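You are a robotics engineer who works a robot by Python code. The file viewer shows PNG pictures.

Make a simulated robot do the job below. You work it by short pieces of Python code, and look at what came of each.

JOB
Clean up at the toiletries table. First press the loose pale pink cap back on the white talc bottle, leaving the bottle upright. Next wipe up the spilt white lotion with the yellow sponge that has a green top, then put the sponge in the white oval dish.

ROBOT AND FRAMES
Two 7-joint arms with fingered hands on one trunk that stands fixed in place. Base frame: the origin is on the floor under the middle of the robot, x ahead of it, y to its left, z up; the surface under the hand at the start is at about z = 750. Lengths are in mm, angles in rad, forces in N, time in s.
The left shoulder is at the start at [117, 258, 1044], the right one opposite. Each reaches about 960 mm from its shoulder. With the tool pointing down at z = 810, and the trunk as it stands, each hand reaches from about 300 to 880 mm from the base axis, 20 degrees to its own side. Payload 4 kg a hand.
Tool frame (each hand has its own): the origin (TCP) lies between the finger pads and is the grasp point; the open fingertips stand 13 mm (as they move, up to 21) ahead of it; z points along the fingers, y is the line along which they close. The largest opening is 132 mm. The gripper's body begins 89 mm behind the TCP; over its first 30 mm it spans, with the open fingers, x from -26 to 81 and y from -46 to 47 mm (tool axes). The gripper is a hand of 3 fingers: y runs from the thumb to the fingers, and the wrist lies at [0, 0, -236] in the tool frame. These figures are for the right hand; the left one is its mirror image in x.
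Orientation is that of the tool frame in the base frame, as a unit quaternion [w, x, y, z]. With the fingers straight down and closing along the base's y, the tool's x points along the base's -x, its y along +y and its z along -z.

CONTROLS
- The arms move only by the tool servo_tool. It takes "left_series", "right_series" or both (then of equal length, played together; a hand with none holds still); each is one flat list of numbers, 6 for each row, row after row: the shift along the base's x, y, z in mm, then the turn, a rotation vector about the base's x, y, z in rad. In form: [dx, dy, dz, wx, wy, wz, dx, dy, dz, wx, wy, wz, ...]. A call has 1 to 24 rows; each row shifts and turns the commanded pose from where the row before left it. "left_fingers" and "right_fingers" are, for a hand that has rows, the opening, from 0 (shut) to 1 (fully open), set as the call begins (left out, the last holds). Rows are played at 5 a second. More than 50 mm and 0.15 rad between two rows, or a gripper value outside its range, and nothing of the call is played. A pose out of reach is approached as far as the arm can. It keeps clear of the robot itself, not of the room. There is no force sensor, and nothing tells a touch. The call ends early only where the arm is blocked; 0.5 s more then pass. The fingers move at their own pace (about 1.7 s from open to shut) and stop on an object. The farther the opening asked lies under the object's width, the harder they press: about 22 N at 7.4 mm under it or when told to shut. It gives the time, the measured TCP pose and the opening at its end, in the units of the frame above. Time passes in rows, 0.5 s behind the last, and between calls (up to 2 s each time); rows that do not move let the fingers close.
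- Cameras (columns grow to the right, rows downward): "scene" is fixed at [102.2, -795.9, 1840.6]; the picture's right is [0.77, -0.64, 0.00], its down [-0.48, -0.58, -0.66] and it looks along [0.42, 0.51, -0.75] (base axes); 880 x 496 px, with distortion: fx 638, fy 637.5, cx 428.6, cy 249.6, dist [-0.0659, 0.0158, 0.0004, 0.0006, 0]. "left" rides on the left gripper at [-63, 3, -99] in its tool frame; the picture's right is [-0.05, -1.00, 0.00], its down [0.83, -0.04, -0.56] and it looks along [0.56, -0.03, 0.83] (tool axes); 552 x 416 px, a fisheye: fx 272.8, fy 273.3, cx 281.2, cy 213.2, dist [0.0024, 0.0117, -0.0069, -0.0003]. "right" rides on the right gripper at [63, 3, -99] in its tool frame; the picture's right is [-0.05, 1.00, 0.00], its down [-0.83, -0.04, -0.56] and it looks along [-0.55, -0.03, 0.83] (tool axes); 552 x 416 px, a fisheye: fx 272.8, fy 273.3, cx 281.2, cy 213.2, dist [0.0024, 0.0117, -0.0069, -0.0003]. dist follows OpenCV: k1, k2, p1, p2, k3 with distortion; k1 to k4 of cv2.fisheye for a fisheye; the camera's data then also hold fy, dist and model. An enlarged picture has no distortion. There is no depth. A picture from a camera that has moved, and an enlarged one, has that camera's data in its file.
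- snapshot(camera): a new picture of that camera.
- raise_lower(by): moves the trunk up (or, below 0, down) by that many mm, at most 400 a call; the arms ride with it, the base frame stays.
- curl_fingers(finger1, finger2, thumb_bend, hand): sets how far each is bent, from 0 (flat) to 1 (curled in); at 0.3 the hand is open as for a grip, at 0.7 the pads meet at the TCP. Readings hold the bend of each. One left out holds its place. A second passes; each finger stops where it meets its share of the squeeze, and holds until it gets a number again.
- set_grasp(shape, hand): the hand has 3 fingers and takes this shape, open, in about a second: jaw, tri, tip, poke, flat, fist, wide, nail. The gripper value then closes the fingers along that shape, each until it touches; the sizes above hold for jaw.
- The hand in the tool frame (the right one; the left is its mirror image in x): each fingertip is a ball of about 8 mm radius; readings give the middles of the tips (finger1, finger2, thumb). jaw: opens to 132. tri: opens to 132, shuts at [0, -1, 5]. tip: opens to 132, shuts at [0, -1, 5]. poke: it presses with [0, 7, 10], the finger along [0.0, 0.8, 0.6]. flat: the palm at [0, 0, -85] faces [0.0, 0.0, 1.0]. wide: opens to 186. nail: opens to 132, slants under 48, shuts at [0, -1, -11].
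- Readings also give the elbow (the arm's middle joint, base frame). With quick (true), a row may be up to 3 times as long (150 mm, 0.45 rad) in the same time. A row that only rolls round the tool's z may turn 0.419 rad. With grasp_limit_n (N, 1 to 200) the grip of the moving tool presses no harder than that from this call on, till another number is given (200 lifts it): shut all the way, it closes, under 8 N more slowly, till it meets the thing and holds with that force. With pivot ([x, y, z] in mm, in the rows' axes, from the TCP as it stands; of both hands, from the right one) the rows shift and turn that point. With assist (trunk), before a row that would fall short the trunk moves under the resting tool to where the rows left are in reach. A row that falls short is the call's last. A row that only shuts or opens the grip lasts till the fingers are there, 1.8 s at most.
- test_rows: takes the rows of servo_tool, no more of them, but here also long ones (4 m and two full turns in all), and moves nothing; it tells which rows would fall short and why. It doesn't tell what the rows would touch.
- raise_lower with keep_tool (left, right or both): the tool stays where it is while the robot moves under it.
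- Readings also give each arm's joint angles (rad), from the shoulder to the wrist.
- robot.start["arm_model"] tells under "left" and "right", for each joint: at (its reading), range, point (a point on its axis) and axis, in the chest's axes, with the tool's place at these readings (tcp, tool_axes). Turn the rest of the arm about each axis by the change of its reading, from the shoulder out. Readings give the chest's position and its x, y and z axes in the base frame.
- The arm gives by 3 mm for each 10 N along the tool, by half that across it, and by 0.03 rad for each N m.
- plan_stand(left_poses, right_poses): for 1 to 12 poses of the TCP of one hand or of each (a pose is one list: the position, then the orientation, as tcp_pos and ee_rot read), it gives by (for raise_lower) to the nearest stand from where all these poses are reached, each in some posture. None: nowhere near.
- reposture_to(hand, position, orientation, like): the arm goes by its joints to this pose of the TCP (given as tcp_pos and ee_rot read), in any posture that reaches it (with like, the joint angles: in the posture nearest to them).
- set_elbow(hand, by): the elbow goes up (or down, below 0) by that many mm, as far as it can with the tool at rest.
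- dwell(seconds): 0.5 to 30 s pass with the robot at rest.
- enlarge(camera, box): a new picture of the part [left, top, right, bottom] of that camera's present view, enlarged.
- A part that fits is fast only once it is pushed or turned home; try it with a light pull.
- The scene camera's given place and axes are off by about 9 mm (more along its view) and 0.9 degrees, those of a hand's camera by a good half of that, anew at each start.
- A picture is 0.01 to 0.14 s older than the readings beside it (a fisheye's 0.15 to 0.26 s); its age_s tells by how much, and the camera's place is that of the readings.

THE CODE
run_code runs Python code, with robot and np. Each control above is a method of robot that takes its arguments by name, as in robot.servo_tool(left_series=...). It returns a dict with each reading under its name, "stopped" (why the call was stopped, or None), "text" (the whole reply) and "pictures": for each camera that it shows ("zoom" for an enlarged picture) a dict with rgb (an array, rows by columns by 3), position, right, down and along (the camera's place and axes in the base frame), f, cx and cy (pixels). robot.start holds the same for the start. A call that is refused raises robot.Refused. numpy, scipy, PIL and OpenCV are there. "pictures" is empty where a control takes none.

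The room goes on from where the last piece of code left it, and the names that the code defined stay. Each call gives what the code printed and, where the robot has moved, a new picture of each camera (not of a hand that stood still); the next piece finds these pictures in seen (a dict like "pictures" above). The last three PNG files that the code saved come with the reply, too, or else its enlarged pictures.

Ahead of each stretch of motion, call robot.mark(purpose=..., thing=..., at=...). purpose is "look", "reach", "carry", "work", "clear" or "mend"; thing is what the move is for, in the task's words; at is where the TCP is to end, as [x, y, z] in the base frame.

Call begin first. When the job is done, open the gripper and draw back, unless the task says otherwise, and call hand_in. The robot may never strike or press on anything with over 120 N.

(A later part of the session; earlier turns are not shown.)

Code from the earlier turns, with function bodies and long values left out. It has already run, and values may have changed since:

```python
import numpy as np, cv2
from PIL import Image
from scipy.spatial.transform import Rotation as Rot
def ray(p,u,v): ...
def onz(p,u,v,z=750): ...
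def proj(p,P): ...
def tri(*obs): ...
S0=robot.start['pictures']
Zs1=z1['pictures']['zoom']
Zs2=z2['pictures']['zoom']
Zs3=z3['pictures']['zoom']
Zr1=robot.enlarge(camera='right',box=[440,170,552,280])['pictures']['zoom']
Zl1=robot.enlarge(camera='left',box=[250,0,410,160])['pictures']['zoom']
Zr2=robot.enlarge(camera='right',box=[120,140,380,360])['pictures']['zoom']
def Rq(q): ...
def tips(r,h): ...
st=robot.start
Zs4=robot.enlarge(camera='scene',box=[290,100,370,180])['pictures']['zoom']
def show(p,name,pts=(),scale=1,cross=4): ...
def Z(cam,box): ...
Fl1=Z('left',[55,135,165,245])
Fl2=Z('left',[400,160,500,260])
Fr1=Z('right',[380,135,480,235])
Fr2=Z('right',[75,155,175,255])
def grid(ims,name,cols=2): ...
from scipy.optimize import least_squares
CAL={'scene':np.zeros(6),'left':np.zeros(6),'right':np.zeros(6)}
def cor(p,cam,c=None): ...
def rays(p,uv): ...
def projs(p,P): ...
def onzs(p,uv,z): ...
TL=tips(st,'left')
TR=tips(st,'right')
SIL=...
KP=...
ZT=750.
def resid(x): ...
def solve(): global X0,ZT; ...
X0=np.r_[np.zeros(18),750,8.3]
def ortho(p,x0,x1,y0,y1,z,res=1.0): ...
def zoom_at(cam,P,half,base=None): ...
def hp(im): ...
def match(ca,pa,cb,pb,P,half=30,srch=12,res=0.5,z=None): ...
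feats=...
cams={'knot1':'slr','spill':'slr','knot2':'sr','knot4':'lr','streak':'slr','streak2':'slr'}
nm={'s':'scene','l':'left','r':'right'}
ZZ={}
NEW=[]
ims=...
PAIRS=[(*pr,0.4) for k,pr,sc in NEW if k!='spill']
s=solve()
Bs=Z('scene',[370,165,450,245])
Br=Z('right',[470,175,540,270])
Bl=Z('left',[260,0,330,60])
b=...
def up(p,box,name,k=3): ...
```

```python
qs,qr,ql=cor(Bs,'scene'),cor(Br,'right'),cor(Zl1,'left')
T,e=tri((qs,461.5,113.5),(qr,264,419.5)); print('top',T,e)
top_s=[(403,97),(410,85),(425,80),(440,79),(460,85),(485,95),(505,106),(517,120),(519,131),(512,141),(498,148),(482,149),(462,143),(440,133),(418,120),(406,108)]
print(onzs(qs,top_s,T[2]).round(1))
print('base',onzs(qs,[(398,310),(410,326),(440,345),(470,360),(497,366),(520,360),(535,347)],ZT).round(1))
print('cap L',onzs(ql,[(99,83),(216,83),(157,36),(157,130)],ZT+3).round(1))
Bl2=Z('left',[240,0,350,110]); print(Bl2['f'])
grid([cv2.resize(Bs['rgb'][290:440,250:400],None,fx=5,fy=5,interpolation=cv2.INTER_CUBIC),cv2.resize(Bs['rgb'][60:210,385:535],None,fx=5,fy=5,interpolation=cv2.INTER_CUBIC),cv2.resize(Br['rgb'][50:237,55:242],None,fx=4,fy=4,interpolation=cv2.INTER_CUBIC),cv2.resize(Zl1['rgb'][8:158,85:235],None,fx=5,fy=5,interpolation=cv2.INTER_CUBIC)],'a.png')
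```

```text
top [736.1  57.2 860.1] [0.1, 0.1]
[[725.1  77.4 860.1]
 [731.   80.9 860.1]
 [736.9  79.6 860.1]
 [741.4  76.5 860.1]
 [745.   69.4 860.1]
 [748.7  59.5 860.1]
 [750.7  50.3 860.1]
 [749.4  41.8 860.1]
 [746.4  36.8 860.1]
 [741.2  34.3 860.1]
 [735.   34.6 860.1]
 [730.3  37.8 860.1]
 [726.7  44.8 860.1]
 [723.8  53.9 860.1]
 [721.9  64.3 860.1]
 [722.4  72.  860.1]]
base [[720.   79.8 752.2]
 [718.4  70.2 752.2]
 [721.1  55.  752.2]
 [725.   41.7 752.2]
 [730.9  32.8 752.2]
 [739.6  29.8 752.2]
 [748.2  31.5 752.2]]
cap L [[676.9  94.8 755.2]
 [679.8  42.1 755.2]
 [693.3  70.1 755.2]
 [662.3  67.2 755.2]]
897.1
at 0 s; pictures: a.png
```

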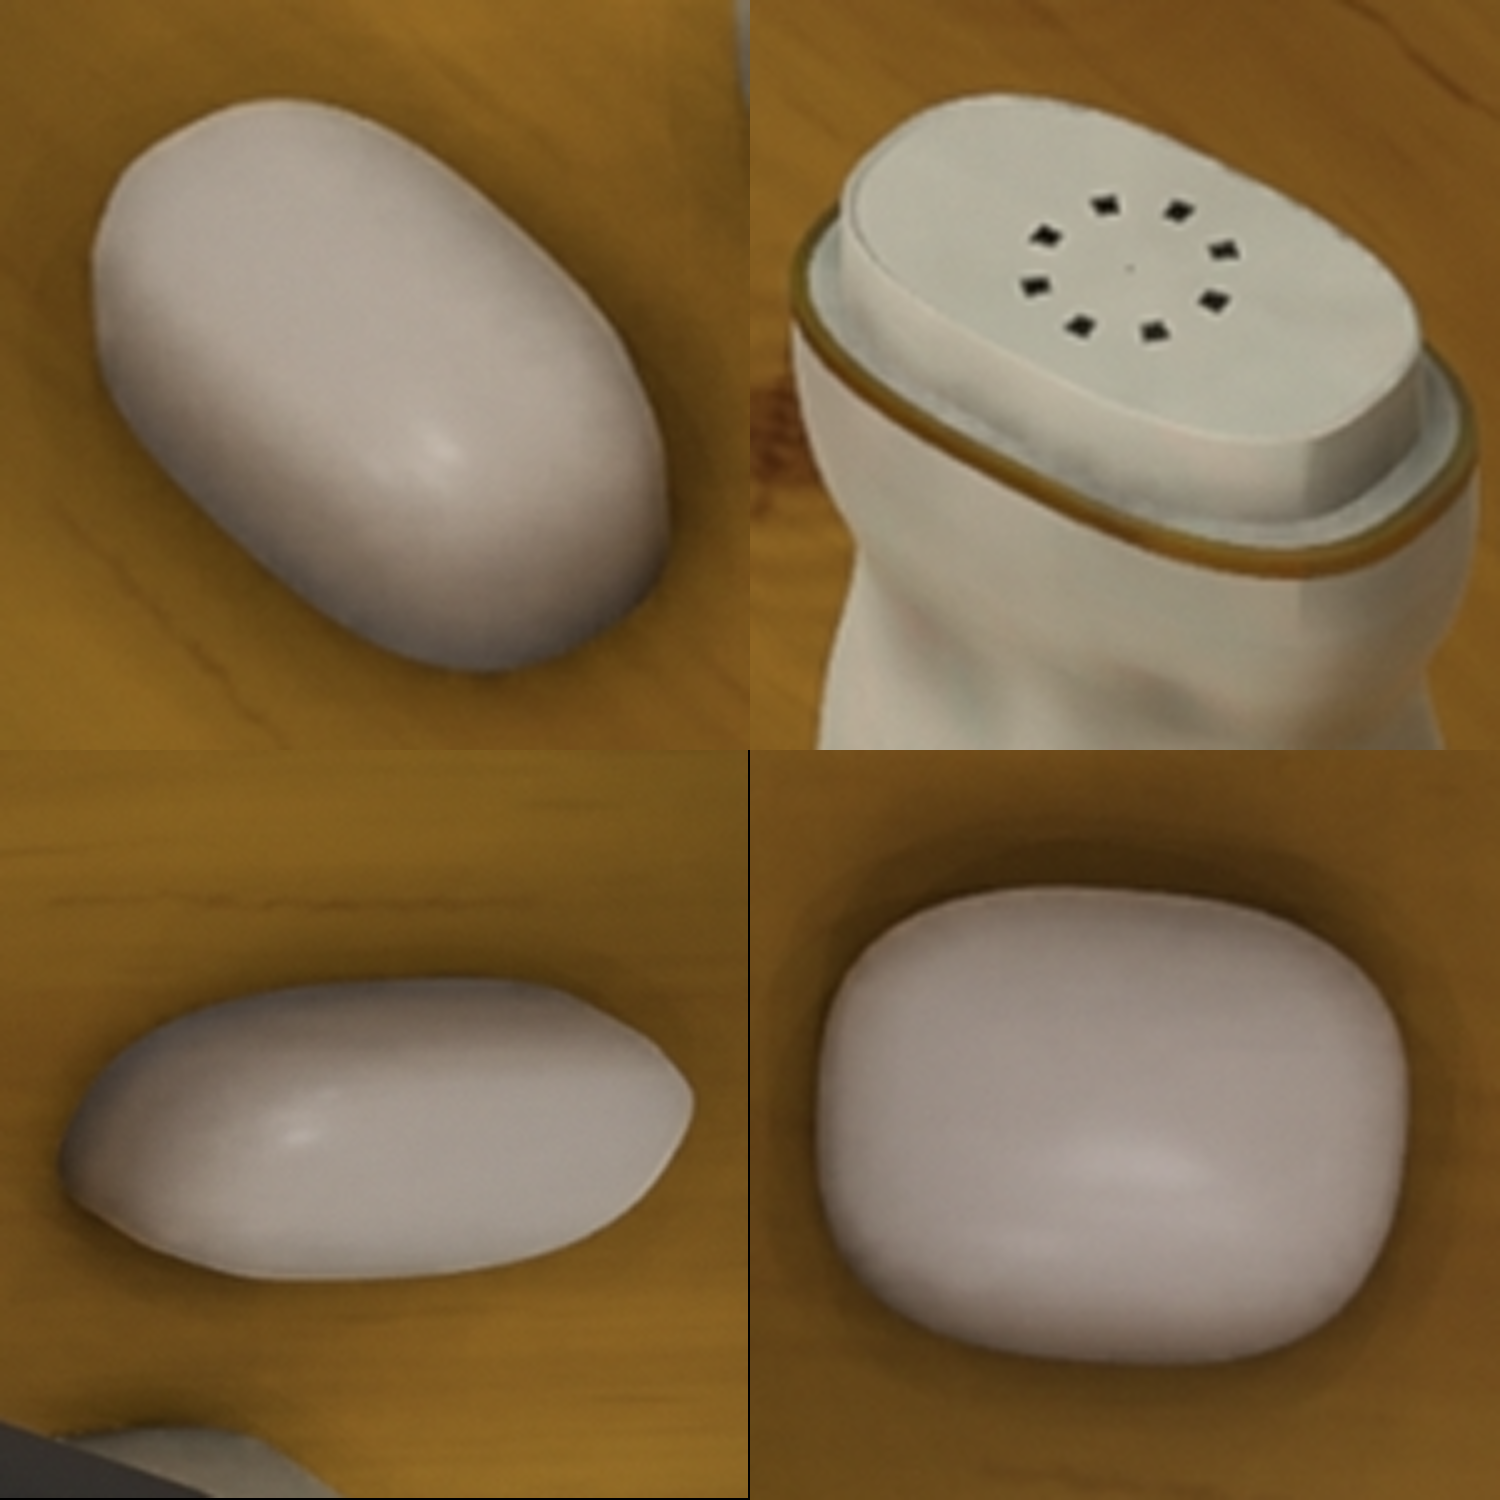

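```python
def crop2(pts,off,k): return (np.array(pts,float)+0.5)/k-0.5+off
cs=crop2([(93,270),(105,220),(130,172),(180,135),(240,106),(285,99),(340,108),(400,138),(470,190),(540,252),(600,315),(640,380),(662,450),(669,520),(662,570),(620,620),(560,655),(490,672),(430,664),(370,640),(300,592),(230,535),(160,465),(115,400),(98,345)],(250,290),5)
cr=crop2([(59,415),(72,370),(110,320),(170,275),(250,245),(350,232),(460,227),(540,234),(590,252),(650,292),(685,330),(693,355),(675,400),(630,455),(570,495),(490,518),(380,528),(270,528),(200,515),(130,485),(75,445)],(55,50),4)
cl=crop2([(67,370),(72,290),(95,225),(140,180),(210,150),(310,136),(420,143),(520,163),(590,205),(640,265),(658,340),(652,430),(625,510),(580,570),(510,603),(420,614),(310,607),(210,585),(140,545),(90,485)],(85,8),5)
def dome_pts(a,b,h,n,m,nt=72,nz=24):
    t=np.linspace(0,2*np.pi,nt,endpoint=False); ph=np.linspace(0,np.pi/2,nz)
    rr=(np.abs(np.cos(t)/b)**n+np.abs(np.sin(t)/a)**n)**(-1/n)
    sc=(np.cos(ph)**m+np.sin(ph)**m)**(-1/m); s=sc*np.cos(ph); z=h*sc*np.sin(ph)
    return np.c_[(s[:,None]*rr*np.cos(t)).ravel(),(s[:,None]*rr*np.sin(t)).ravel(),np.repeat(z,nt)]
from scipy.spatial import ConvexHull
def sil_res(q,P3,uv):
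    U=projs(q,P3); H=ConvexHull(U); d=(np.array(uv)@H.equations[:,:2].T+H.equations[:,2]).max(1)
    return d*np.linalg.norm(P3.mean(0)-q['position'])/q['f']
def place(P,pos,rv): return P@Rot.from_rotvec(rv).as_matrix().T+pos
CAPOBS=[('scene',Bs,cs),('right',Br,cr),('left',Zl1,cl)]
def capres(x):
    P=place(dome_pts(*x[3:8]),[x[0],x[1],ZT],[0,0,x[2]]); out=[]
    for i,(c,p,uv) in enumerate(CAPOBS):
        sh=np.r_[x[8+2*i:10+2*i],0]; out+=list(sil_res(cor(p,c),P+sh,uv)/0.2)+list(sh[:2]/0.7)
    return np.array(out)
sc_=least_squares(capres,np.r_[678,68,0.05,26,15.5,16,2.8,2.8,np.zeros(6)],diff_step=None,x_scale=np.r_[1,1,.03,1,1,1,.2,.2,np.ones(6)])
print(sc_.x,np.sqrt(np.mean(sc_.fun**2))*0.2); CAP=sc_.x.copy()
def se(a,b,n,nt=120):
    t=np.linspace(0,2*np.pi,nt,endpoint=False); rr=(np.abs(np.cos(t)/b)**n+np.abs(np.sin(t)/a)**n)**(-1/n)
    return np.c_[rr*np.cos(t),rr*np.sin(t),0*t]
pt=crop2([(92,200),(110,160),(150,120),(200,98),(260,93),(330,106),(420,140),(510,183),(590,230),(640,275),(668,330),(655,368),(610,415),(555,441),(480,437),(400,418),(300,376),(200,320),(130,268)],(385,60),5)
f=lambda x: sil_res(qs,place(se(*x[3:6]),[x[0],x[1],T[2]],[0,0,x[2]]),pt)
s2=least_squares(f,[736,57,0.3,23,12.5,2.8]); print('plug',s2.x,np.abs(s2.fun).max())
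gold=crop2([(40,285),(60,335),(120,395),(220,458),(330,515),(440,560),(540,579),(620,562),(690,510),(728,440),(715,385),(680,345),(80,210),(52,240)],(385,60),5)
f=lambda x: sil_res(qs,place(se(*x[1:4]),[*s2.x[:2],x[0]],[0,0,s2.x[2]]),gold)
s3=least_squares(f,[852,26,16,2.8]); print('gold',s3.x,np.abs(s3.fun).max())
```

```text
[677.6581  68.7939  -0.0064  26.4985  14.8558  18.105    2.6356   3.8597   0.0331   0.1507  -0.0047  -0.1394  -0.0282  -0.0111] 0.22358398978825084
plug [736.0857  57.6407   0.2396  22.8775  12.4967   2.6587] 0.25208079611116113
gold [850.9452  27.4159  15.2949   2.743 ] 0.39663966771849435
at 0 s; pictures: none, as the robot has not moved
```

```python
from scipy.spatial.transform import Slerp
RD=np.diag([-1.,1,-1])
def Ryaw(a): return Rot.from_rotvec([0,0,a]).as_matrix()@RD
last=st
def pose(h,r=None):
    r=r or last; return np.array(r[h+'_tcp_pos'],float),Rq(r[h+'_ee_rot'])
def ease(n,ramp=0.25):
    t=(np.arange(n)+0.5)/n; v=np.minimum(1,np.minimum(t,1-t)/ramp) if ramp>0 else np.ones(n)
    v=0.35+0.65*v
    return np.r_[0,np.cumsum(v)]/v.sum()
def rows_line(p0,p1,w,n,ramp=0.25):
    s=np.diff(ease(n,ramp)); return np.c_[np.outer(s,np.array(p1)-p0),np.outer(s,w)]
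def rv_to(R0,R1): return Rot.from_matrix(R1@R0.T).as_rotvec()
p0,R0=pose('left')
rows=rows_line(p0,[672,69,890],[0,0,np.pi],23,0.1)
print(np.abs(rows).max(0))
test=np.r_[rows[:11].sum(0),rows[11:].sum(0),[5.7,0,-108,0,0,0],[0,0,120,0,0,0],[58,-11,0,0,0,0.24],[0,0,-25,0,0,0]]
print(robot.test_rows(left_series=list(map(float,test)))['text'])
```

```text
[5.2855 0.6549 7.4639 0.     0.     0.1459]
every row is in reach
left fingertips at the last pose, as now bent (base frame): [[741.0, -15.0, 874.0], [764.0, -9.0, 874.0], [717.0, 132.0, 875.0]]
at 0 s; pictures: scene
```

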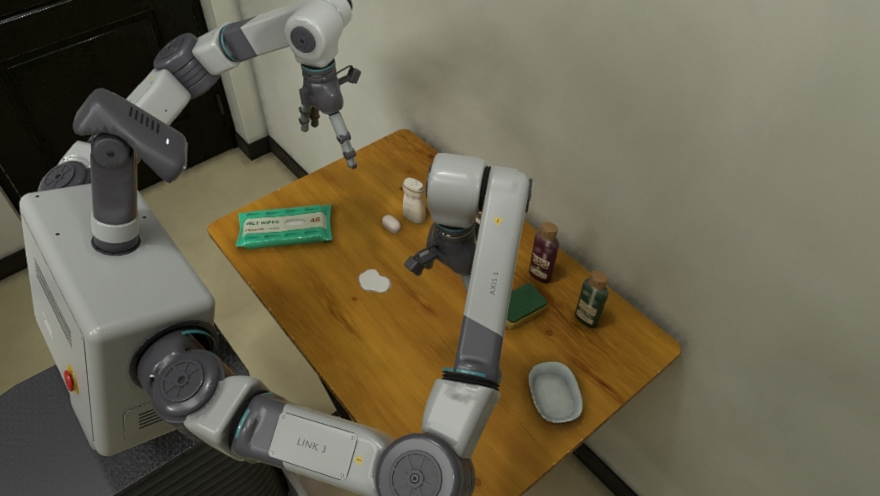

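```python
def servo(h,rows,fing=None,**kw):
    global last
    a={h+'_series':[float(v) for v in np.array(rows).ravel()]}
    if fing is not None: a[h+'_fingers']=float(fing)
    last=robot.servo_tool(**a,**kw)
    p,R=pose(h); print('t',last['clock'],'stopped',last['stopped'],h,p,'rv',Rot.from_matrix(R@RD.T).as_rotvec().round(4),'w',last[h+'_gripper_width'],'tips',last[h+'_fingertips'],'j',last[h+'_joint angles'])
    return last
robot.mark(purpose='reach',thing='pale pink cap',at=[672,69,890])
r1=servo('left',rows,0.52)
print(r1['text'])
```

```text
t 5.8 stopped None left [670.8  69.3 891.3] rv [-0.0031  0.      3.1396] w 68.1 tips [[-11.3, 41.6, 4.5], [12.4, 42.6, 4.7], [-0.1, -42.9, 4.1]] j [2.244, 0.396, -1.871, 1.248, -1.229, 1.513, 2.365]
clock: 5.8
left_tcp_pos: [670.8, 69.3, 891.3]
left_ee_rot: [0.0, 1.0, -0.001, 0.001]
left_gripper_width: 68.1
left_shape: jaw
left_bend: [0.49, 0.49, 0.49]
left_fingertips: [[-11.3, 41.6, 4.5], [12.4, 42.6, 4.7], [-0.1, -42.9, 4.1]]
left_joint angles: [2.244, 0.396, -1.871, 1.248, -1.229, 1.513, 2.365]
left_elbow: [429.7, 362.1, 1139.9]
right_tcp_pos: [523.8, -320.3, 1010.8]
right_ee_rot: [-0.001, 0.0, 1.0, 0.001]
right_gripper_width: 132.0
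right_shape: jaw
right_bend: [0.3, 0.3, 0.3]
right_fingertips: [[12.1, 74.2, 5.2], [-11.5, 75.1, 4.9], [-0.4, -75.8, 4.7]]
right_joint angles: [2.121, 1.148, -1.292, 1.77, -1.377, 2.012, 2.248]
right_elbow: [277.2, -557.8, 1085.5]
left joints allow a turn about the tool's z of: [5.236, -0.698]
trunk travel left (down, up): [-100.0, 362.0]
chest position: [86.8, -2.2, 1053.6]
chest axes: [[0.9422, 0.0004, -0.3351], [0.0, 1.0, 0.0011], [0.3351, -0.001, 0.9422]]
at 6 s; pictures: scene, left
```

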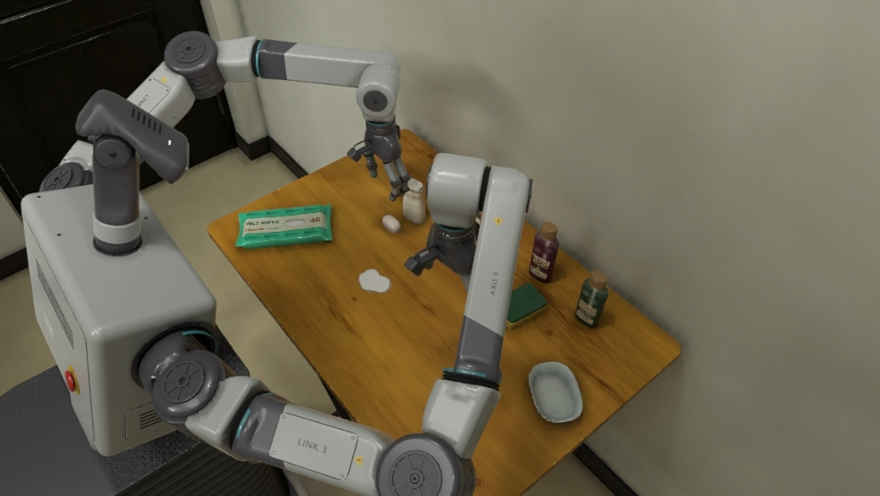

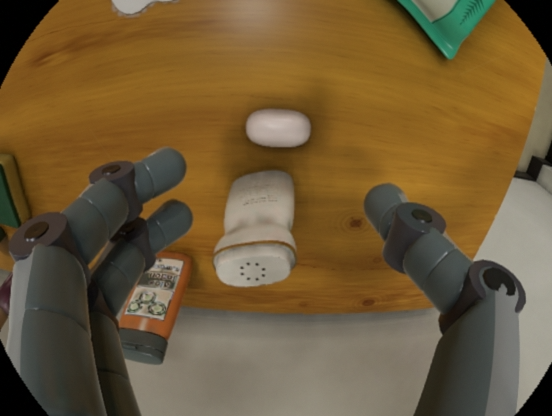

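```python
L1=robot.snapshot(camera='left')['pictures']['left']
print(L1['position'],L1['along'],seen['left']['position'],seen['left']['along'])
L1cap=Z('left',[233,85,325,172]); L1top=Z('left',[205,210,305,310])
F1a=Z('left',[115,135,225,245]);F1b=Z('left',[345,165,435,255])
grid([L1cap,L1top,F1a,F1b],'a.png')
S1=Z('scene',[360,150,440,240])
Image.fromarray(S1['rgb']).save('b.png')
ims=[]
for P,cs_ in [((640,60),'ls'),((640,160),'ls'),((660,-10),'ls'),((596,-120),'ls'),((775,160),'r'),((905,195),'r'),((700,140),'r')]:
    a=zoom_at('left',[*P,ZT],55,L1)
    for c in cs_:
        if c=='l': b=S0['left'] if P[1]<-100 else None
        if c=='l' and b is None: continue
        if c!='l': b=zoom_at(nm[c],[*P,ZT],45)
        pr,sc,dd,A,B=match('left',a,nm[c],b,P,half=20,srch=6); ims+=[A,B]
        print(P,c,round(float(sc),2),dd.round(1))
        if sc>0.85 and P!=(775,160): PAIRS.append((*pr,0.5))
    for (k,c),b in list(ZZ.items()): pass
grid(ims,'c.png',8)
```

```text
[608.   65.5 989.7] [ 0.5574  0.0287 -0.8297] [608.   65.5 989.7] [ 0.5574  0.0287 -0.8297]
(640, 60) s 0.71 [-4.6 -1.1]
(640, 160) s 0.92 [-4.8 -1.6]
(660, -10) s 0.92 [-4.5  1.9]
(596, -120) l 0.96 [-3.9 -1.1]
(596, -120) s 0.98 [-4.4 -2.1]
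(775, 160) r 0.24 [-6.   2.8]
(905, 195) r 0.17 [-6.  -3.5]
(700, 140) r 0.94 [-5.1 -2. ]
at 6 s; pictures: a.png, b.png, c.png
```

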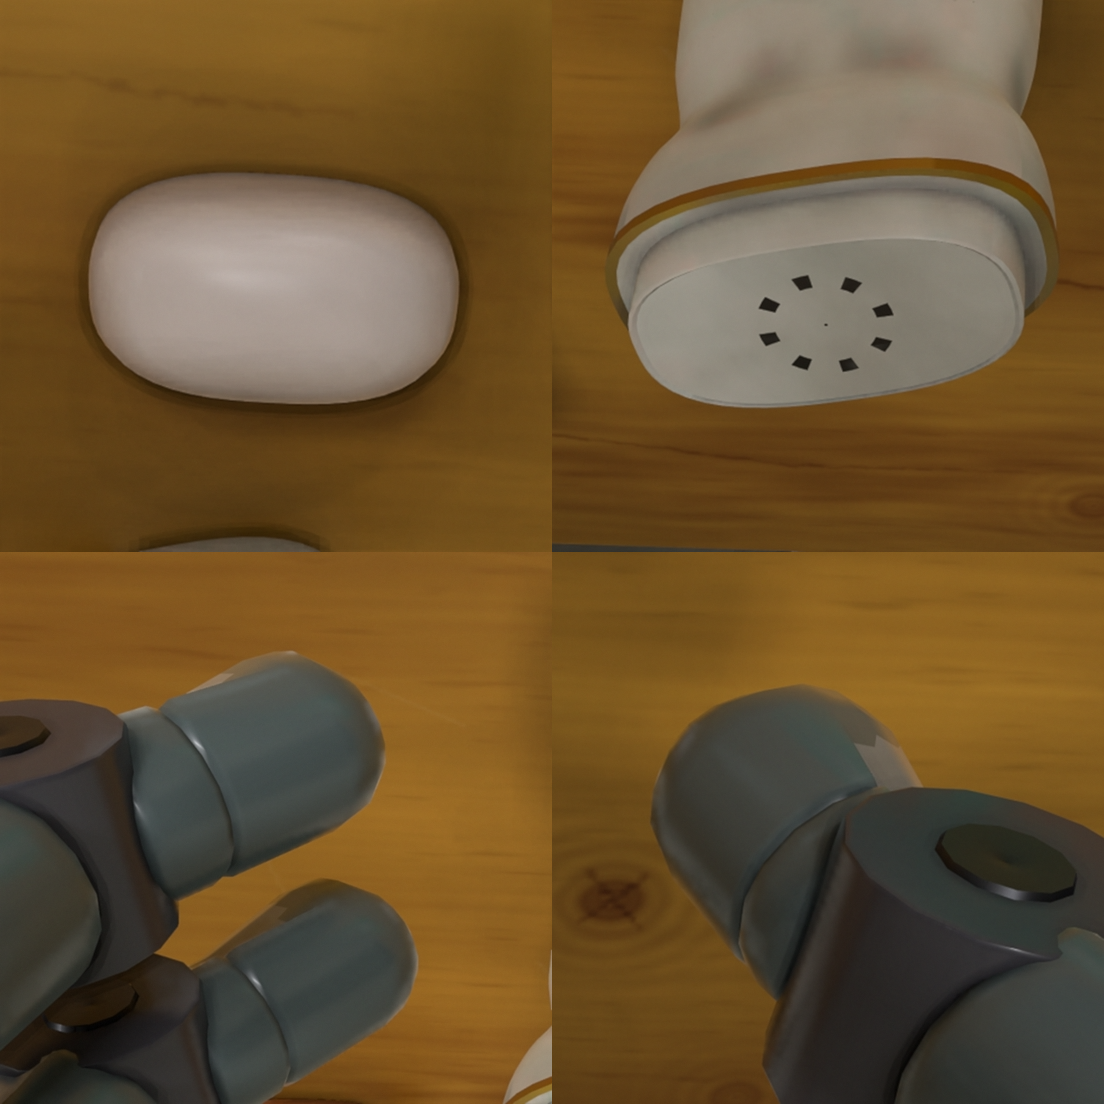

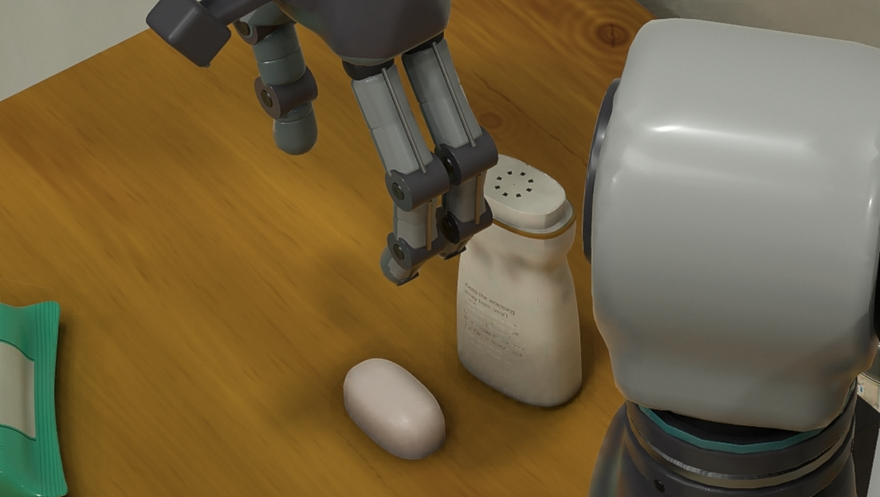

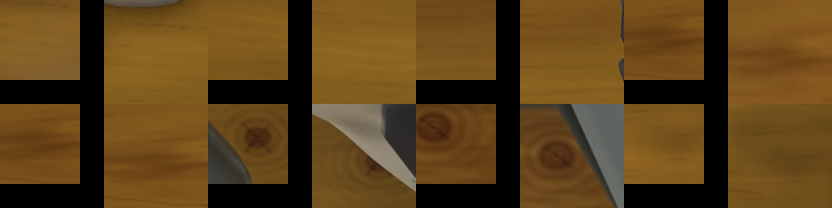

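```python
TL1=tips(r1,'left')
SIL+=[('left',F1a,TL1[0],[(292,100),(325,113),(355,133),(377,163),(385,196),(375,232),(355,260)]),
('left',F1a,TL1[1],[(322,327),(350,332),(385,349),(408,376),(418,405),(412,436),(392,468)]),
('left',F1b,TL1[2],[(108,290),(99,262),(108,218),(135,175),(185,146),(245,133),(290,146),(325,172)])]
KP+=[('scene',S1,TL1[2],(295,133)),('scene',S1,TL1[0],(400,264))]
PTS=[[('scene',Bs,(461.0,113.2)),('right',Br,(264,419.5)),('left',L1top,(274,324.5))]]
def seg_outline(p,seed,n=60):
    im=p['rgb'].astype(np.float32); s=(im[...,2]+2)/(im[...,0]+2)
    m=(cv2.GaussianBlur(s,(0,0),0.7)>0.55).astype(np.uint8)
    k,lab=cv2.connectedComponents(m); m=(lab==lab[seed[1],seed[0]]).astype(np.uint8)
    c=max(cv2.findContours(m,cv2.RETR_EXTERNAL,cv2.CHAIN_APPROX_NONE)[0],key=len)[:,0,:].astype(float)
    return c[np.linspace(0,len(c)-1,n).astype(int)]
c1=seg_outline(L1cap,(275,290),30)
CAPOBS=[('scene',Bs,cs),('right',Br,cr),('left',Zl1,cl),('left',L1cap,c1)]
kn=zoom_at('left',[775,160,ZT],40,L1)
pr,sc,dd,A,B=match('left',kn,'scene',Bs,(765,165),half=9,srch=7,res=0.25); print(sc,dd)
if sc>0.8: PAIRS.append((*pr,0.4))
def resid2(x):
    C={'scene':x[0:6],'left':x[6:12],'right':x[12:18]}; out=list(resid(x[:20])); k=20
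    P=place(dome_pts(*x[k+3:k+8],nt=48,nz=14),[x[k],x[k+1],x[18]],[0,0,x[k+2]]); k+=8
    for c,p,uv in CAPOBS: out+=list(sil_res(cor(p,c,C[c]),P,uv)/0.8)
    for ob in PTS:
        X=x[k:k+3];k+=3
        for c,p,uv in ob:
            q=cor(p,c,C[c]); d=rays(q,uv)[0]; v=X-q['position']; out+=list(np.cross(d,v)/0.3)
    return np.array(out)
def solve2(x0):
    global ZT,X0
    s=least_squares(resid2,x0,loss='soft_l1',x_scale=np.array([1,1,1,.002,.002,.002]*3+[1,1]+[1,1,.03,1,1,1,.2,.2]+[1]*(len(x0)-28)),max_nfev=40)
    X0=s.x[:20]; CAL['scene'],CAL['left'],CAL['right']=s.x[0:6],s.x[6:12],s.x[12:18]; ZT=s.x[18]
    sd=np.sqrt(np.diag(np.linalg.inv(s.jac.T@s.jac)))
    for i,k in enumerate(CAL): print(k,CAL[k],'sd',sd[6*i:6*i+6])
    print('zt',ZT,sd[18],'r',s.x[19],'rms',np.sqrt(np.mean(s.fun**2)),'max',np.abs(s.fun).max()); print('cap',s.x[20:28],sd[20:28]); print('pts',s.x[28:],sd[28:])
    return s
sb=solve2(np.r_[X0,CAP[:8],T]); print(sb.fun.round(1))
```

```text
0.44750488 [-5.4367 -0.8365]
scene [-7.9536  7.2304 16.6746  0.0077 -0.0105 -0.009 ] sd [2.472  2.1452 2.5225 0.0017 0.0017 0.0018]
left [ 1.3765  0.9239 18.046   0.0041  0.0048  0.0006] sd [0.3076 0.4829 0.5326 0.0016 0.0012 0.0014]
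right [ 5.8141 -0.2725  0.7462 -0.0054 -0.0027  0.0012] sd [0.5463 0.6322 0.6352 0.0019 0.0012 0.0016]
zt 751.8149807654988 0.7024650509303605 r 8.386180270596407 rms 0.7381926080603366 max 6.518190746054302
cap [680.4492  69.3849  -0.0058  26.3899  14.7233  18.1887   2.6913   4.2276] [0.2269 0.1996 0.0096 0.2457 0.1808 1.2877 0.1144 0.8198]
pts [738.0371  57.2339 860.7222] [0.4333 0.3789 0.6633]
[ 0.6  0.3  0.1  0.  -0.2 -0.4 -0.7 -0.8 -1.   1.   1.3  1.   0.8  0.5 -0.1 -0.9 -0.1  0.1  0.5  0.7  0.7  0.8  0.9  1.   1.1 -0.1 -0.3 -0.6 -1.1
 -1.5 -1.4 -0.9 -0.3  0.4  0.3  0.1 -0.4 -0.7 -0.2  0.3  0.5  0.5  1.   1.4  1.7  1.7 -0.4 -0.8 -0.8 -0.9 -0.9 -1.  -0.9  0.2 -0.1 -0.2 -0.3 -0.2
 -0.4 -0.4  0.5  0.6  0.2 -0.1 -0.4 -0.1  0.   0.1 -2.2  1.2 -0.4  1.2  0.3 -1.2 -0.7  0.  -2.  -1.2  0.1  0.6 -0.2 -1.2 -0.2  0.1 -0.3  0.6  0.4
  0.5  0.3  0.6  0.6  0.4  0.   1.2 -0.   0.  -0.1 -1.2 -1.2 -0.4 -0.9  0.2  0.3  0.8  0.5 -0.9  0.3 -1.7  0.   0.   0.3  0.3 -0.2 -1.8  0.3  0.2
  0.3  1.4 -0.  -6.5 -1.  -0.8 -0.   0.5  0.5  0.3 -1.1  1.   1.1  0.6 -0.9 -0.8  0.3  0.2  1.5  0.6  0.7  0.1  1.5 -0.1  0.1 -0.8 -0.4  0.2  0.2
  0.2  0.3 -0.2  0.1 -0.   0.2  0.3  0.2 -0.1 -0.3 -0.1  0.2  0.1  0.1  0.3 -0.1 -0.2 -0.1  0.  -0.1 -0.1 -0.3  0.   0.1  0.1  0.1 -0.1 -0.1 -0.8
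 -0.5  0.  -0.1  0.1  0.2  0.5 -0.2 -0.   0.3 -0.3 -0.6  0.   0.2  0.1  0.3  0.3  0.3 -0.1 -0.1  0.1  0.3 -0.3 -0.8 -0.4 -0.2 -0.  -0.5  0.2  0.4
  0.8  0.4  0.9  0.6  0.5  0.3 -0.2 -1.  -0.8 -0.1 -0.3 -0.2 -0.4 -0.3 -0.4 -0.2 -0.4 -0.1  0.   0.2  0.2  0.3  0.2  0.2  0.3  0.3  0.1  0.1  0.3
  0.2  0.2  0.1  0.  -0.1 -0.1 -0.2 -0.3 -0.2 -0.2 -0.1  0.1  0.   0.1 -0.1 -0.1  0.   0.   0. ]
at 6 s; pictures: 069_zoom.png
```

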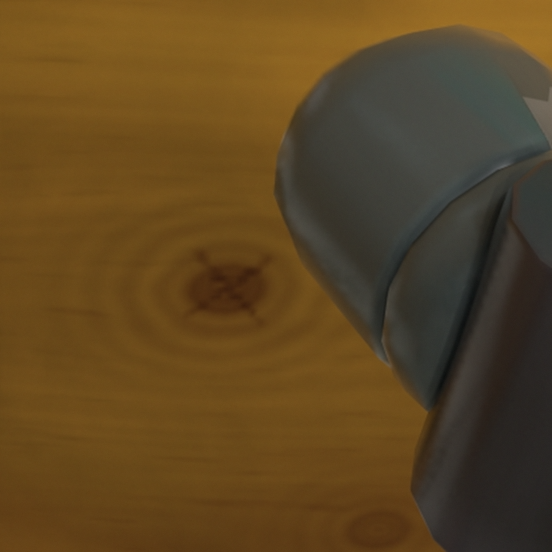

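```python
def move(h,p1,R1=None,n=None,speed=25,fing=None,ramp=0.3,pre=None,post=None,**kw):
    p0,R0=pose(h); w=np.zeros(3) if R1 is None else rv_to(R0,R1)
    if n is None: n=int(max(2,np.ceil(np.linalg.norm(np.array(p1)-p0)/speed)+1,np.ceil(np.linalg.norm(w)/0.115)))
    rows=rows_line(p0,p1,w,n,ramp)
    if pre is not None: rows=np.r_[pre,rows]
    if post is not None: rows=np.r_[rows,post]
    return servo(h,rows,fing,**kw)
robot.mark(purpose='reach',thing='pale pink cap',at=[680.4,70.6,765.8])
r2=move('left',[680.4,70.6,765.8],Ryaw(np.pi-0.005),n=8)
L2=robot.snapshot(camera='left')['pictures']['left']
L2z=Z('left',[140,100,420,300]); S2=Z('scene',[360,180,440,260])
Image.fromarray(L2z['rgb']).save('a.png');Image.fromarray(S2['rgb']).save('b.png')
```

```text
t 7.8 stopped None left [680.8  73.3 764.3] rv [ 0.0031 -0.0031  3.1396] w 68.1 tips [[-11.3, 41.6, 4.5], [12.4, 42.6, 4.7], [-0.1, -42.9, 4.1]] j [2.068, 0.38, -1.932, 1.225, -1.325, 1.34, 2.358]
at 8 s; pictures: scene, left, a.png, b.png
```

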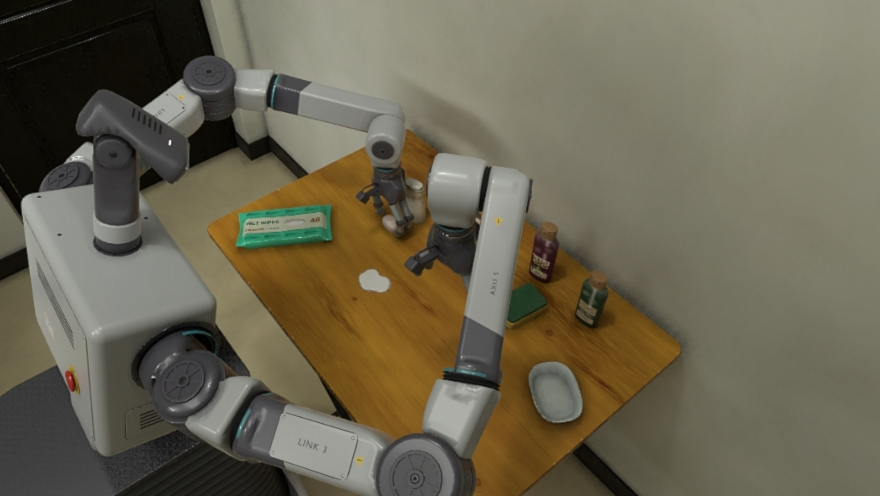

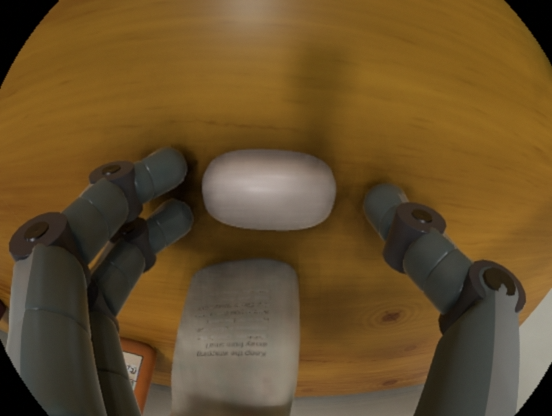

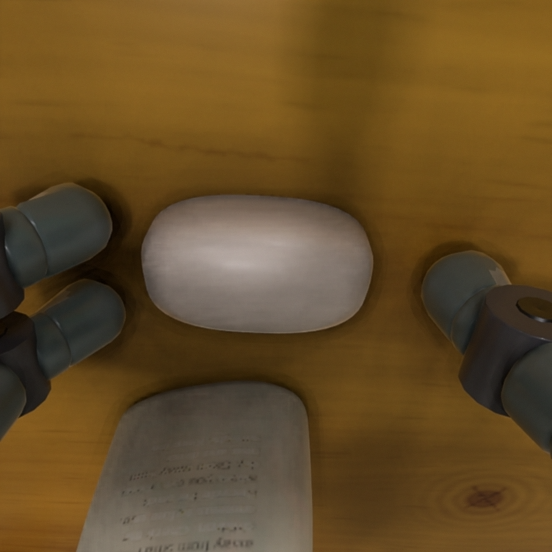

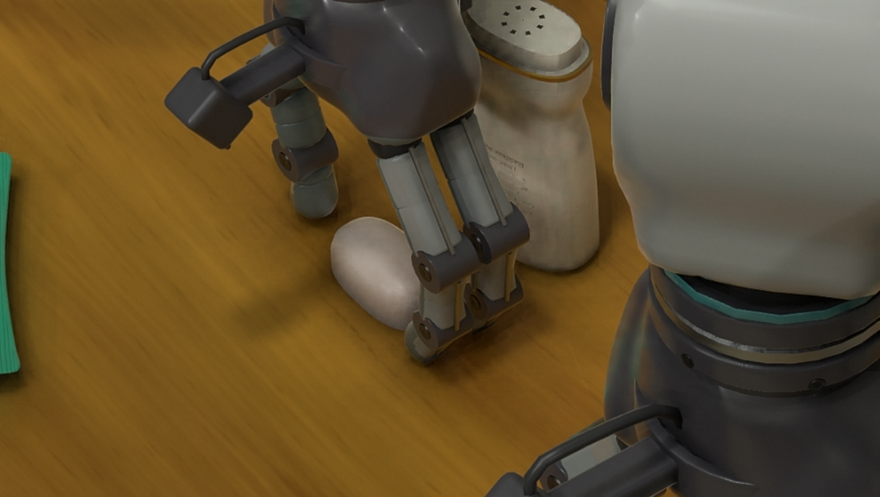

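```python
sn=robot.snapshot(camera='left'); print(sn.keys()); print(sn['text']); L2=sn['pictures']['left']; print(L2['position'],L2z['position'],r2['pictures']['left']['position'],seen['left']['position'])
print(r2['text'])
# camera pose in the tool frame
def camR(p): 
    U,_,Vt=np.linalg.svd(np.array([p['right'],p['down'],p['along']]).T); return U@Vt
for r in (st,r1,r2):
    p,R=pose('left',r); c=r['pictures']['left']; print(R.T@(c['position']-p), Rot.from_matrix(R.T@camR(c)).as_rotvec())
L2cap=Z('left',[190,110,350,270]); c2=seg_outline(L2cap,(275,270),40)
def fitcap(obs,x0,z=None,shape=None):
    P0=dome_pts(*(sb.x[23:28] if shape is None else shape))
    f=lambda x: np.concatenate([sil_res(cor(p,c),place(P0,[x[0],x[1],x[3]],[0,0,x[2]]),uv) for c,p,uv in obs])
    s=least_squares(f,x0,loss='soft_l1',f_scale=0.2,x_scale=[1,1,.03,1]); print(s.x,np.sqrt(np.mean(s.fun**2))); return s
s_=fitcap([('left',L2cap,c2)],[680,69,0,752])
im=L2cap['rgb'].copy()
for u,v in c2: cv2.circle(im,(int(u),int(v)),1,(255,0,0),-1)
Image.fromarray(im).save('a.png')
print(tips(r2,'left'))
```

```text
dict_keys(['stopped', 'text', 'taken', 'pictures'])
taken
Traceback (most recent call last):
  File "code16", line 2, in <module>
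    sn=robot.snapshot(camera='left'); print(sn.keys()); print(sn['text']); L2=sn['pictures']['left']; print(L2['position'],L2z['position'],r2['pictures']['left']['position'],seen['left']['position'])
                                                                                                                                           ~~~~~~~~~~~~~~^^^^^^^^
KeyError: 'left'
at 8 s; pictures: none, as the robot has not moved
```

```python
print(L2['position'],L2z['position'],seen['left']['position'],r2['pictures'].keys())
print(r2['text'])
def camR(p): 
    U,_,Vt=np.linalg.svd(np.array([p['right'],p['down'],p['along']]).T); return U@Vt
for r,c in ((st,S0['left']),(r1,L1),(r2,L2)):
    p,R=pose('left',r); print(R.T@(c['position']-p), Rot.from_matrix(R.T@camR(c)).as_rotvec())
L2cap=Z('left',[190,110,350,270]); c2=seg_outline(L2cap,(275,270),40)
def fitcap(obs,x0,z=None,shape=None):
    P0=dome_pts(*(sb.x[23:28] if shape is None else shape))
    f=lambda x: np.concatenate([sil_res(cor(p,c),place(P0,[x[0],x[1],x[3]],[0,0,x[2]]),uv) for c,p,uv in obs])
    s=least_squares(f,x0,loss='soft_l1',f_scale=0.2,x_scale=[1,1,.03,1]); print(s.x,np.sqrt(np.mean(s.fun**2))); return s
s_=fitcap([('left',L2cap,c2)],[680,69,0,752])
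im=L2cap['rgb'].copy()
for u,v in c2: cv2.circle(im,(int(u),int(v)),1,(255,0,0),-1)
Image.fromarray(im).save('a.png')
print(tips(r2,'left'))
```

```text
[619.4  70.5 863.9] [619.4  70.5 863.9] [619.4  70.5 863.9] dict_keys([])
clock: 7.8
left_tcp_pos: [680.8, 73.3, 764.3]
left_ee_rot: [-0.001, 1.0, -0.001, -0.001]
left_gripper_width: 68.1
left_shape: jaw
left_bend: [0.49, 0.49, 0.49]
left_fingertips: [[-11.3, 41.6, 4.5], [12.4, 42.6, 4.7], [-0.1, -42.9, 4.1]]
left_joint angles: [2.068, 0.38, -1.932, 1.225, -1.325, 1.34, 2.358]
left_elbow: [442.1, 358.0, 1082.3]
right_tcp_pos: [523.9, -320.4, 1010.7]
right_ee_rot: [-0.001, 0.0, 1.0, 0.001]
right_gripper_width: 132.0
right_shape: jaw
right_bend: [0.3, 0.3, 0.3]
right_fingertips: [[12.1, 74.2, 5.2], [-11.5, 75.1, 4.9], [-0.4, -75.8, 4.7]]
right_joint angles: [2.121, 1.15, -1.29, 1.77, -1.377, 2.012, 2.248]
right_elbow: [277.2, -557.8, 1085.5]
left joints allow a turn about the tool's z of: [5.236, -0.698]
trunk travel left (down, up): [-100.0, 362.0]
chest position: [87.1, -2.2, 1053.5]
chest axes: [[0.9421, 0.0004, -0.3353], [0.0, 1.0, 0.0012], [0.3353, -0.0011, 0.9421]]
[-63.7027   3.5    -98.7276] [-0.4521  0.4736 -1.571 ]
[-62.5953   3.9254 -98.5254] [-0.4522  0.4784 -1.5698]
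[-61.5936   2.7239 -99.4825] [-0.4528  0.4778 -1.5726]
[682.014   70.8228  -0.0017 748.4169] 0.09460441909958683
[[669.4078  31.7318 759.7395]
 [693.1053  30.6848 759.4901]
 [680.7777 116.2082 760.2859]]
at 8 s; pictures: a.png
```

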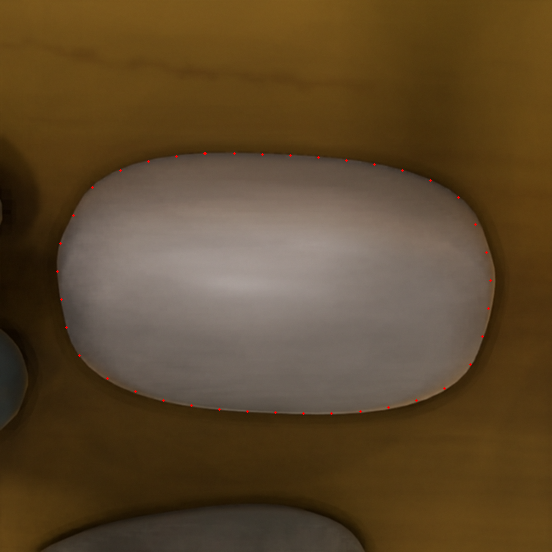

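```python
robot.mark(purpose='reach',thing='pale pink cap',at=[680.6,71.8,764.3])
r3=servo('left',[[-0.2,-1.5,-0.3,0,0,0],[0]*6,[0]*6,[0]*6],0.0,grasp_limit_n=15)
print(r3['left_bend'])
L3cap=Z('left',[170,90,370,290]); S3=Z('scene',[360,180,440,260])
Image.fromarray(L3cap['rgb']).save('a.png');Image.fromarray(S3['rgb']).save('b.png')
```

```text
t 9.6 stopped None left [680.7  69.9 766.3] rv [ 0.     -0.0031  3.1396] w 44.0 tips [[-12.7, 30.2, 5.1], [12.1, 30.4, 5.2], [-0.1, -29.9, 3.7]] j [2.068, 0.375, -1.93, 1.22, -1.325, 1.342, 2.36]
[0.56, 0.57, 0.57]
at 10 s; pictures: scene, left, a.png, b.png
```

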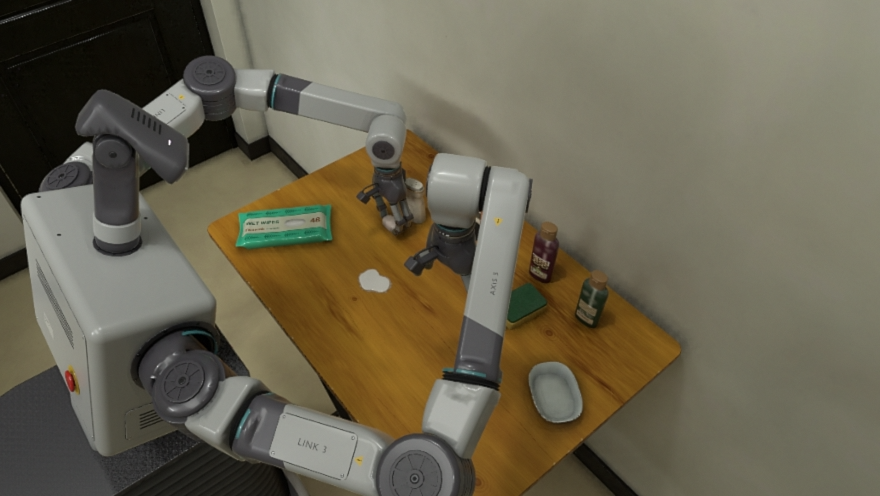

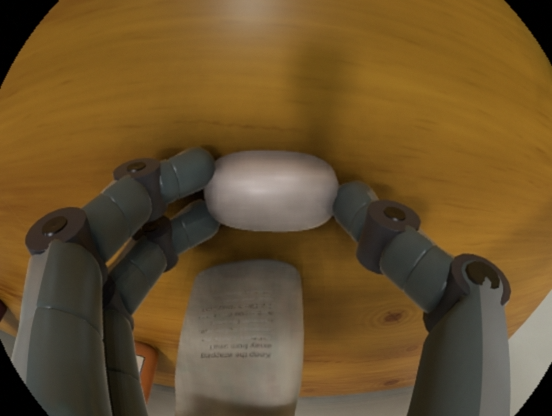

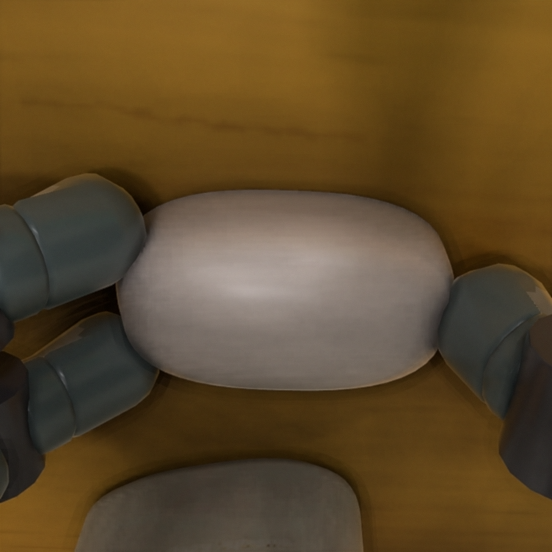

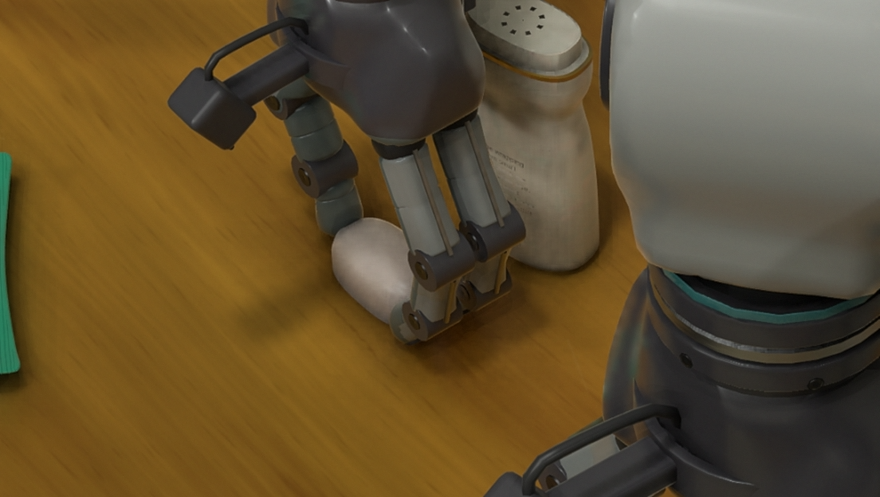

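```python
robot.mark(purpose='carry',thing='pale pink cap',at=[738,58.4,886])
r4=servo('left',[[0,0,3,0,0,0],[0,0,7,0,0,0],[0,0,10,0,0,0]])
L4cap=Z('left',[170,90,370,290]); S4=Z('scene',[360,180,440,260])
grid([L3cap,L4cap],'a.png');Image.fromarray(S4['rgb']).save('b.png')
```

```text
t 10.6 stopped None left [680.2  69.8 787.2] rv [ 0.     -0.0031  3.1396] w 29.3 tips [[-12.1, 21.4, 4.4], [12.3, 20.2, 4.5], [0.2, -18.4, 2.5]] j [2.093, 0.377, -1.916, 1.223, -1.314, 1.372, 2.361]
at 11 s; pictures: scene, left, a.png, b.png
```

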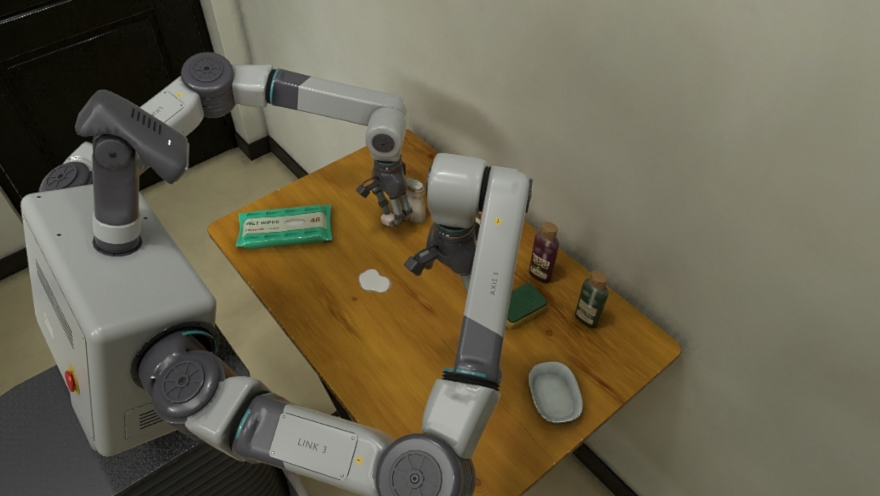

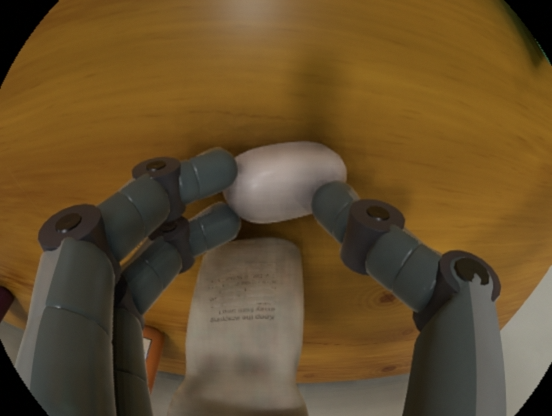

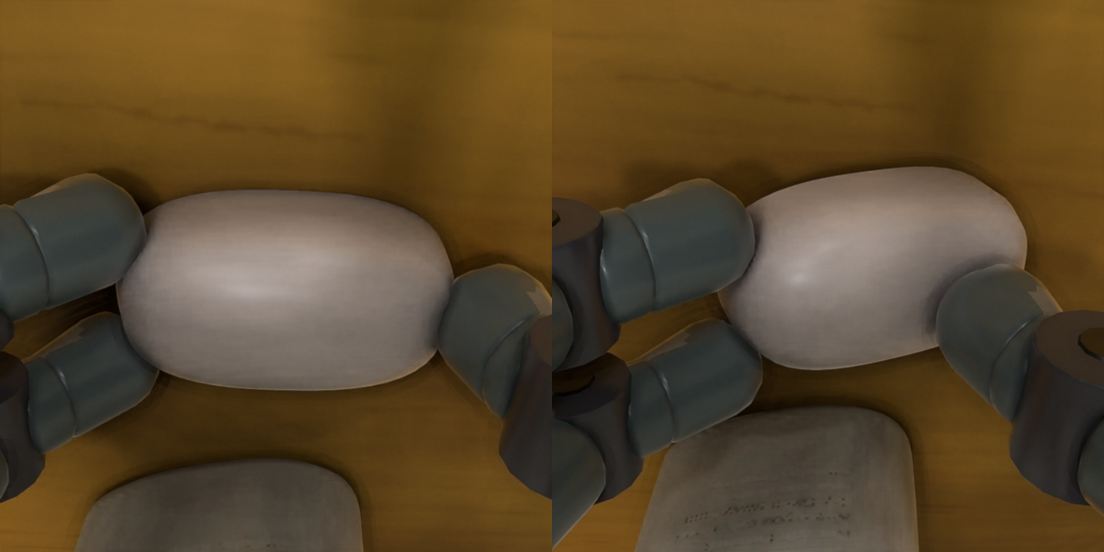

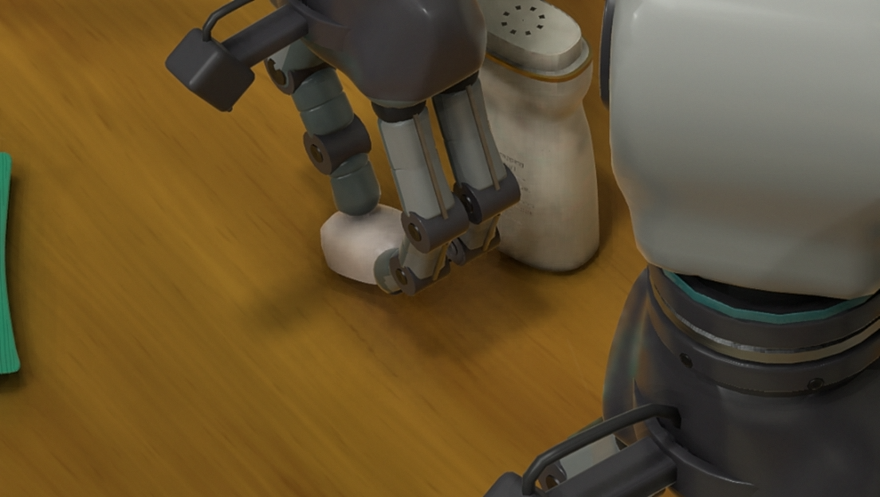

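```python
# free fit of the relative pose between the high and low left views from the table texture
ims=[];M12=[]
for pa,pb,P,h in [(L1cap,L2cap,(650,68),11),(L1cap,L2cap,(650,55),9),(L1cap,L2z,(648,85),10),(kn,L2z,(778,158),11),(L1,L2,(778,158),20),(L1,L2,(645,0),18),(L1,L2,(905,200),20),(L1,L2,(720,-60),15)]:
    pr,sc,dd,A,B=match('left',pa,'left',pb,P,half=h,srch=7,res=0.25 if h<15 else 0.5); ims+=[A,B]; print(P,round(float(sc),2),dd.round(2)); M12.append((pr,sc))
grid(ims,'a.png',6)
for z in (747,748,749,750,751,752,753):
    print(z,[ (onzs(cor(pr[4],'left'),pr[5],z)-onzs(cor(pr[1],'left'),pr[2],z))[0,:2].round(1).tolist() for pr,sc in M12 if sc>0.7])
grid([cv2.resize(S[ 'rgb'][150:380,270:540],None,fx=3,fy=3,interpolation=cv2.INTER_CUBIC) for S in (S2,S3)],'b.png')
print(tips(r2,'left'),tips(r3,'left'))
print(projs(cor(S2,'scene'),tips(r2,'left')),projs(cor(S3,'scene'),tips(r3,'left')))
```

```text
(650, 68) 0.99 [ 5.75 -7.  ]
(650, 55) 0.99 [5.25 2.94]
(648, 85) 0.51 [-1.03  5.36]
(778, 158) 0.92 [-3.21 -0.78]
(778, 158) 0.67 [-2.58 -0.77]
(645, 0) 0.71 [1.06 2.89]
(905, 200) 0.93 [-6.45 -1.46]
(720, -60) 0.17 [-7.   -0.56]
747 [[6.3, -7.6], [5.8, 2.5], [0.5, 1.5], [1.3, 0.9], [0.6, 1.9]]
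748 [[6.2, -7.5], [5.7, 2.6], [-0.3, 1.0], [1.2, 1.3], [-0.8, 1.2]]
749 [[6.1, -7.3], [5.6, 2.7], [-1.0, 0.5], [1.2, 1.7], [-2.3, 0.5]]
750 [[6.0, -7.2], [5.5, 2.8], [-1.8, 0.1], [1.1, 2.1], [-3.8, -0.2]]
751 [[5.8, -7.1], [5.3, 2.9], [-2.6, -0.4], [1.1, 2.6], [-5.3, -0.9]]
752 [[5.7, -7.0], [5.2, 3.0], [-3.3, -0.9], [1.0, 3.0], [-6.7, -1.6]]
753 [[5.6, -6.9], [5.1, 3.0], [-4.1, -1.3], [1.0, 3.4], [-8.2, -2.3]]
[[669.4078  31.7318 759.7395]
 [693.1053  30.6848 759.4901]
 [680.7777 116.2082 760.2859]] [[667.9396  39.7357 761.1396]
 [692.7392  39.4863 761.0392]
 [680.6598  99.8075 762.6598]]
[[424.5576 340.1652]
 [477.2952 312.7048]
 [313.9305 199.431 ]] [[408.1031 327.1011]
 [461.8914 296.9315]
 [338.9531 218.9286]]
at 11 s; pictures: a.png, b.png
```

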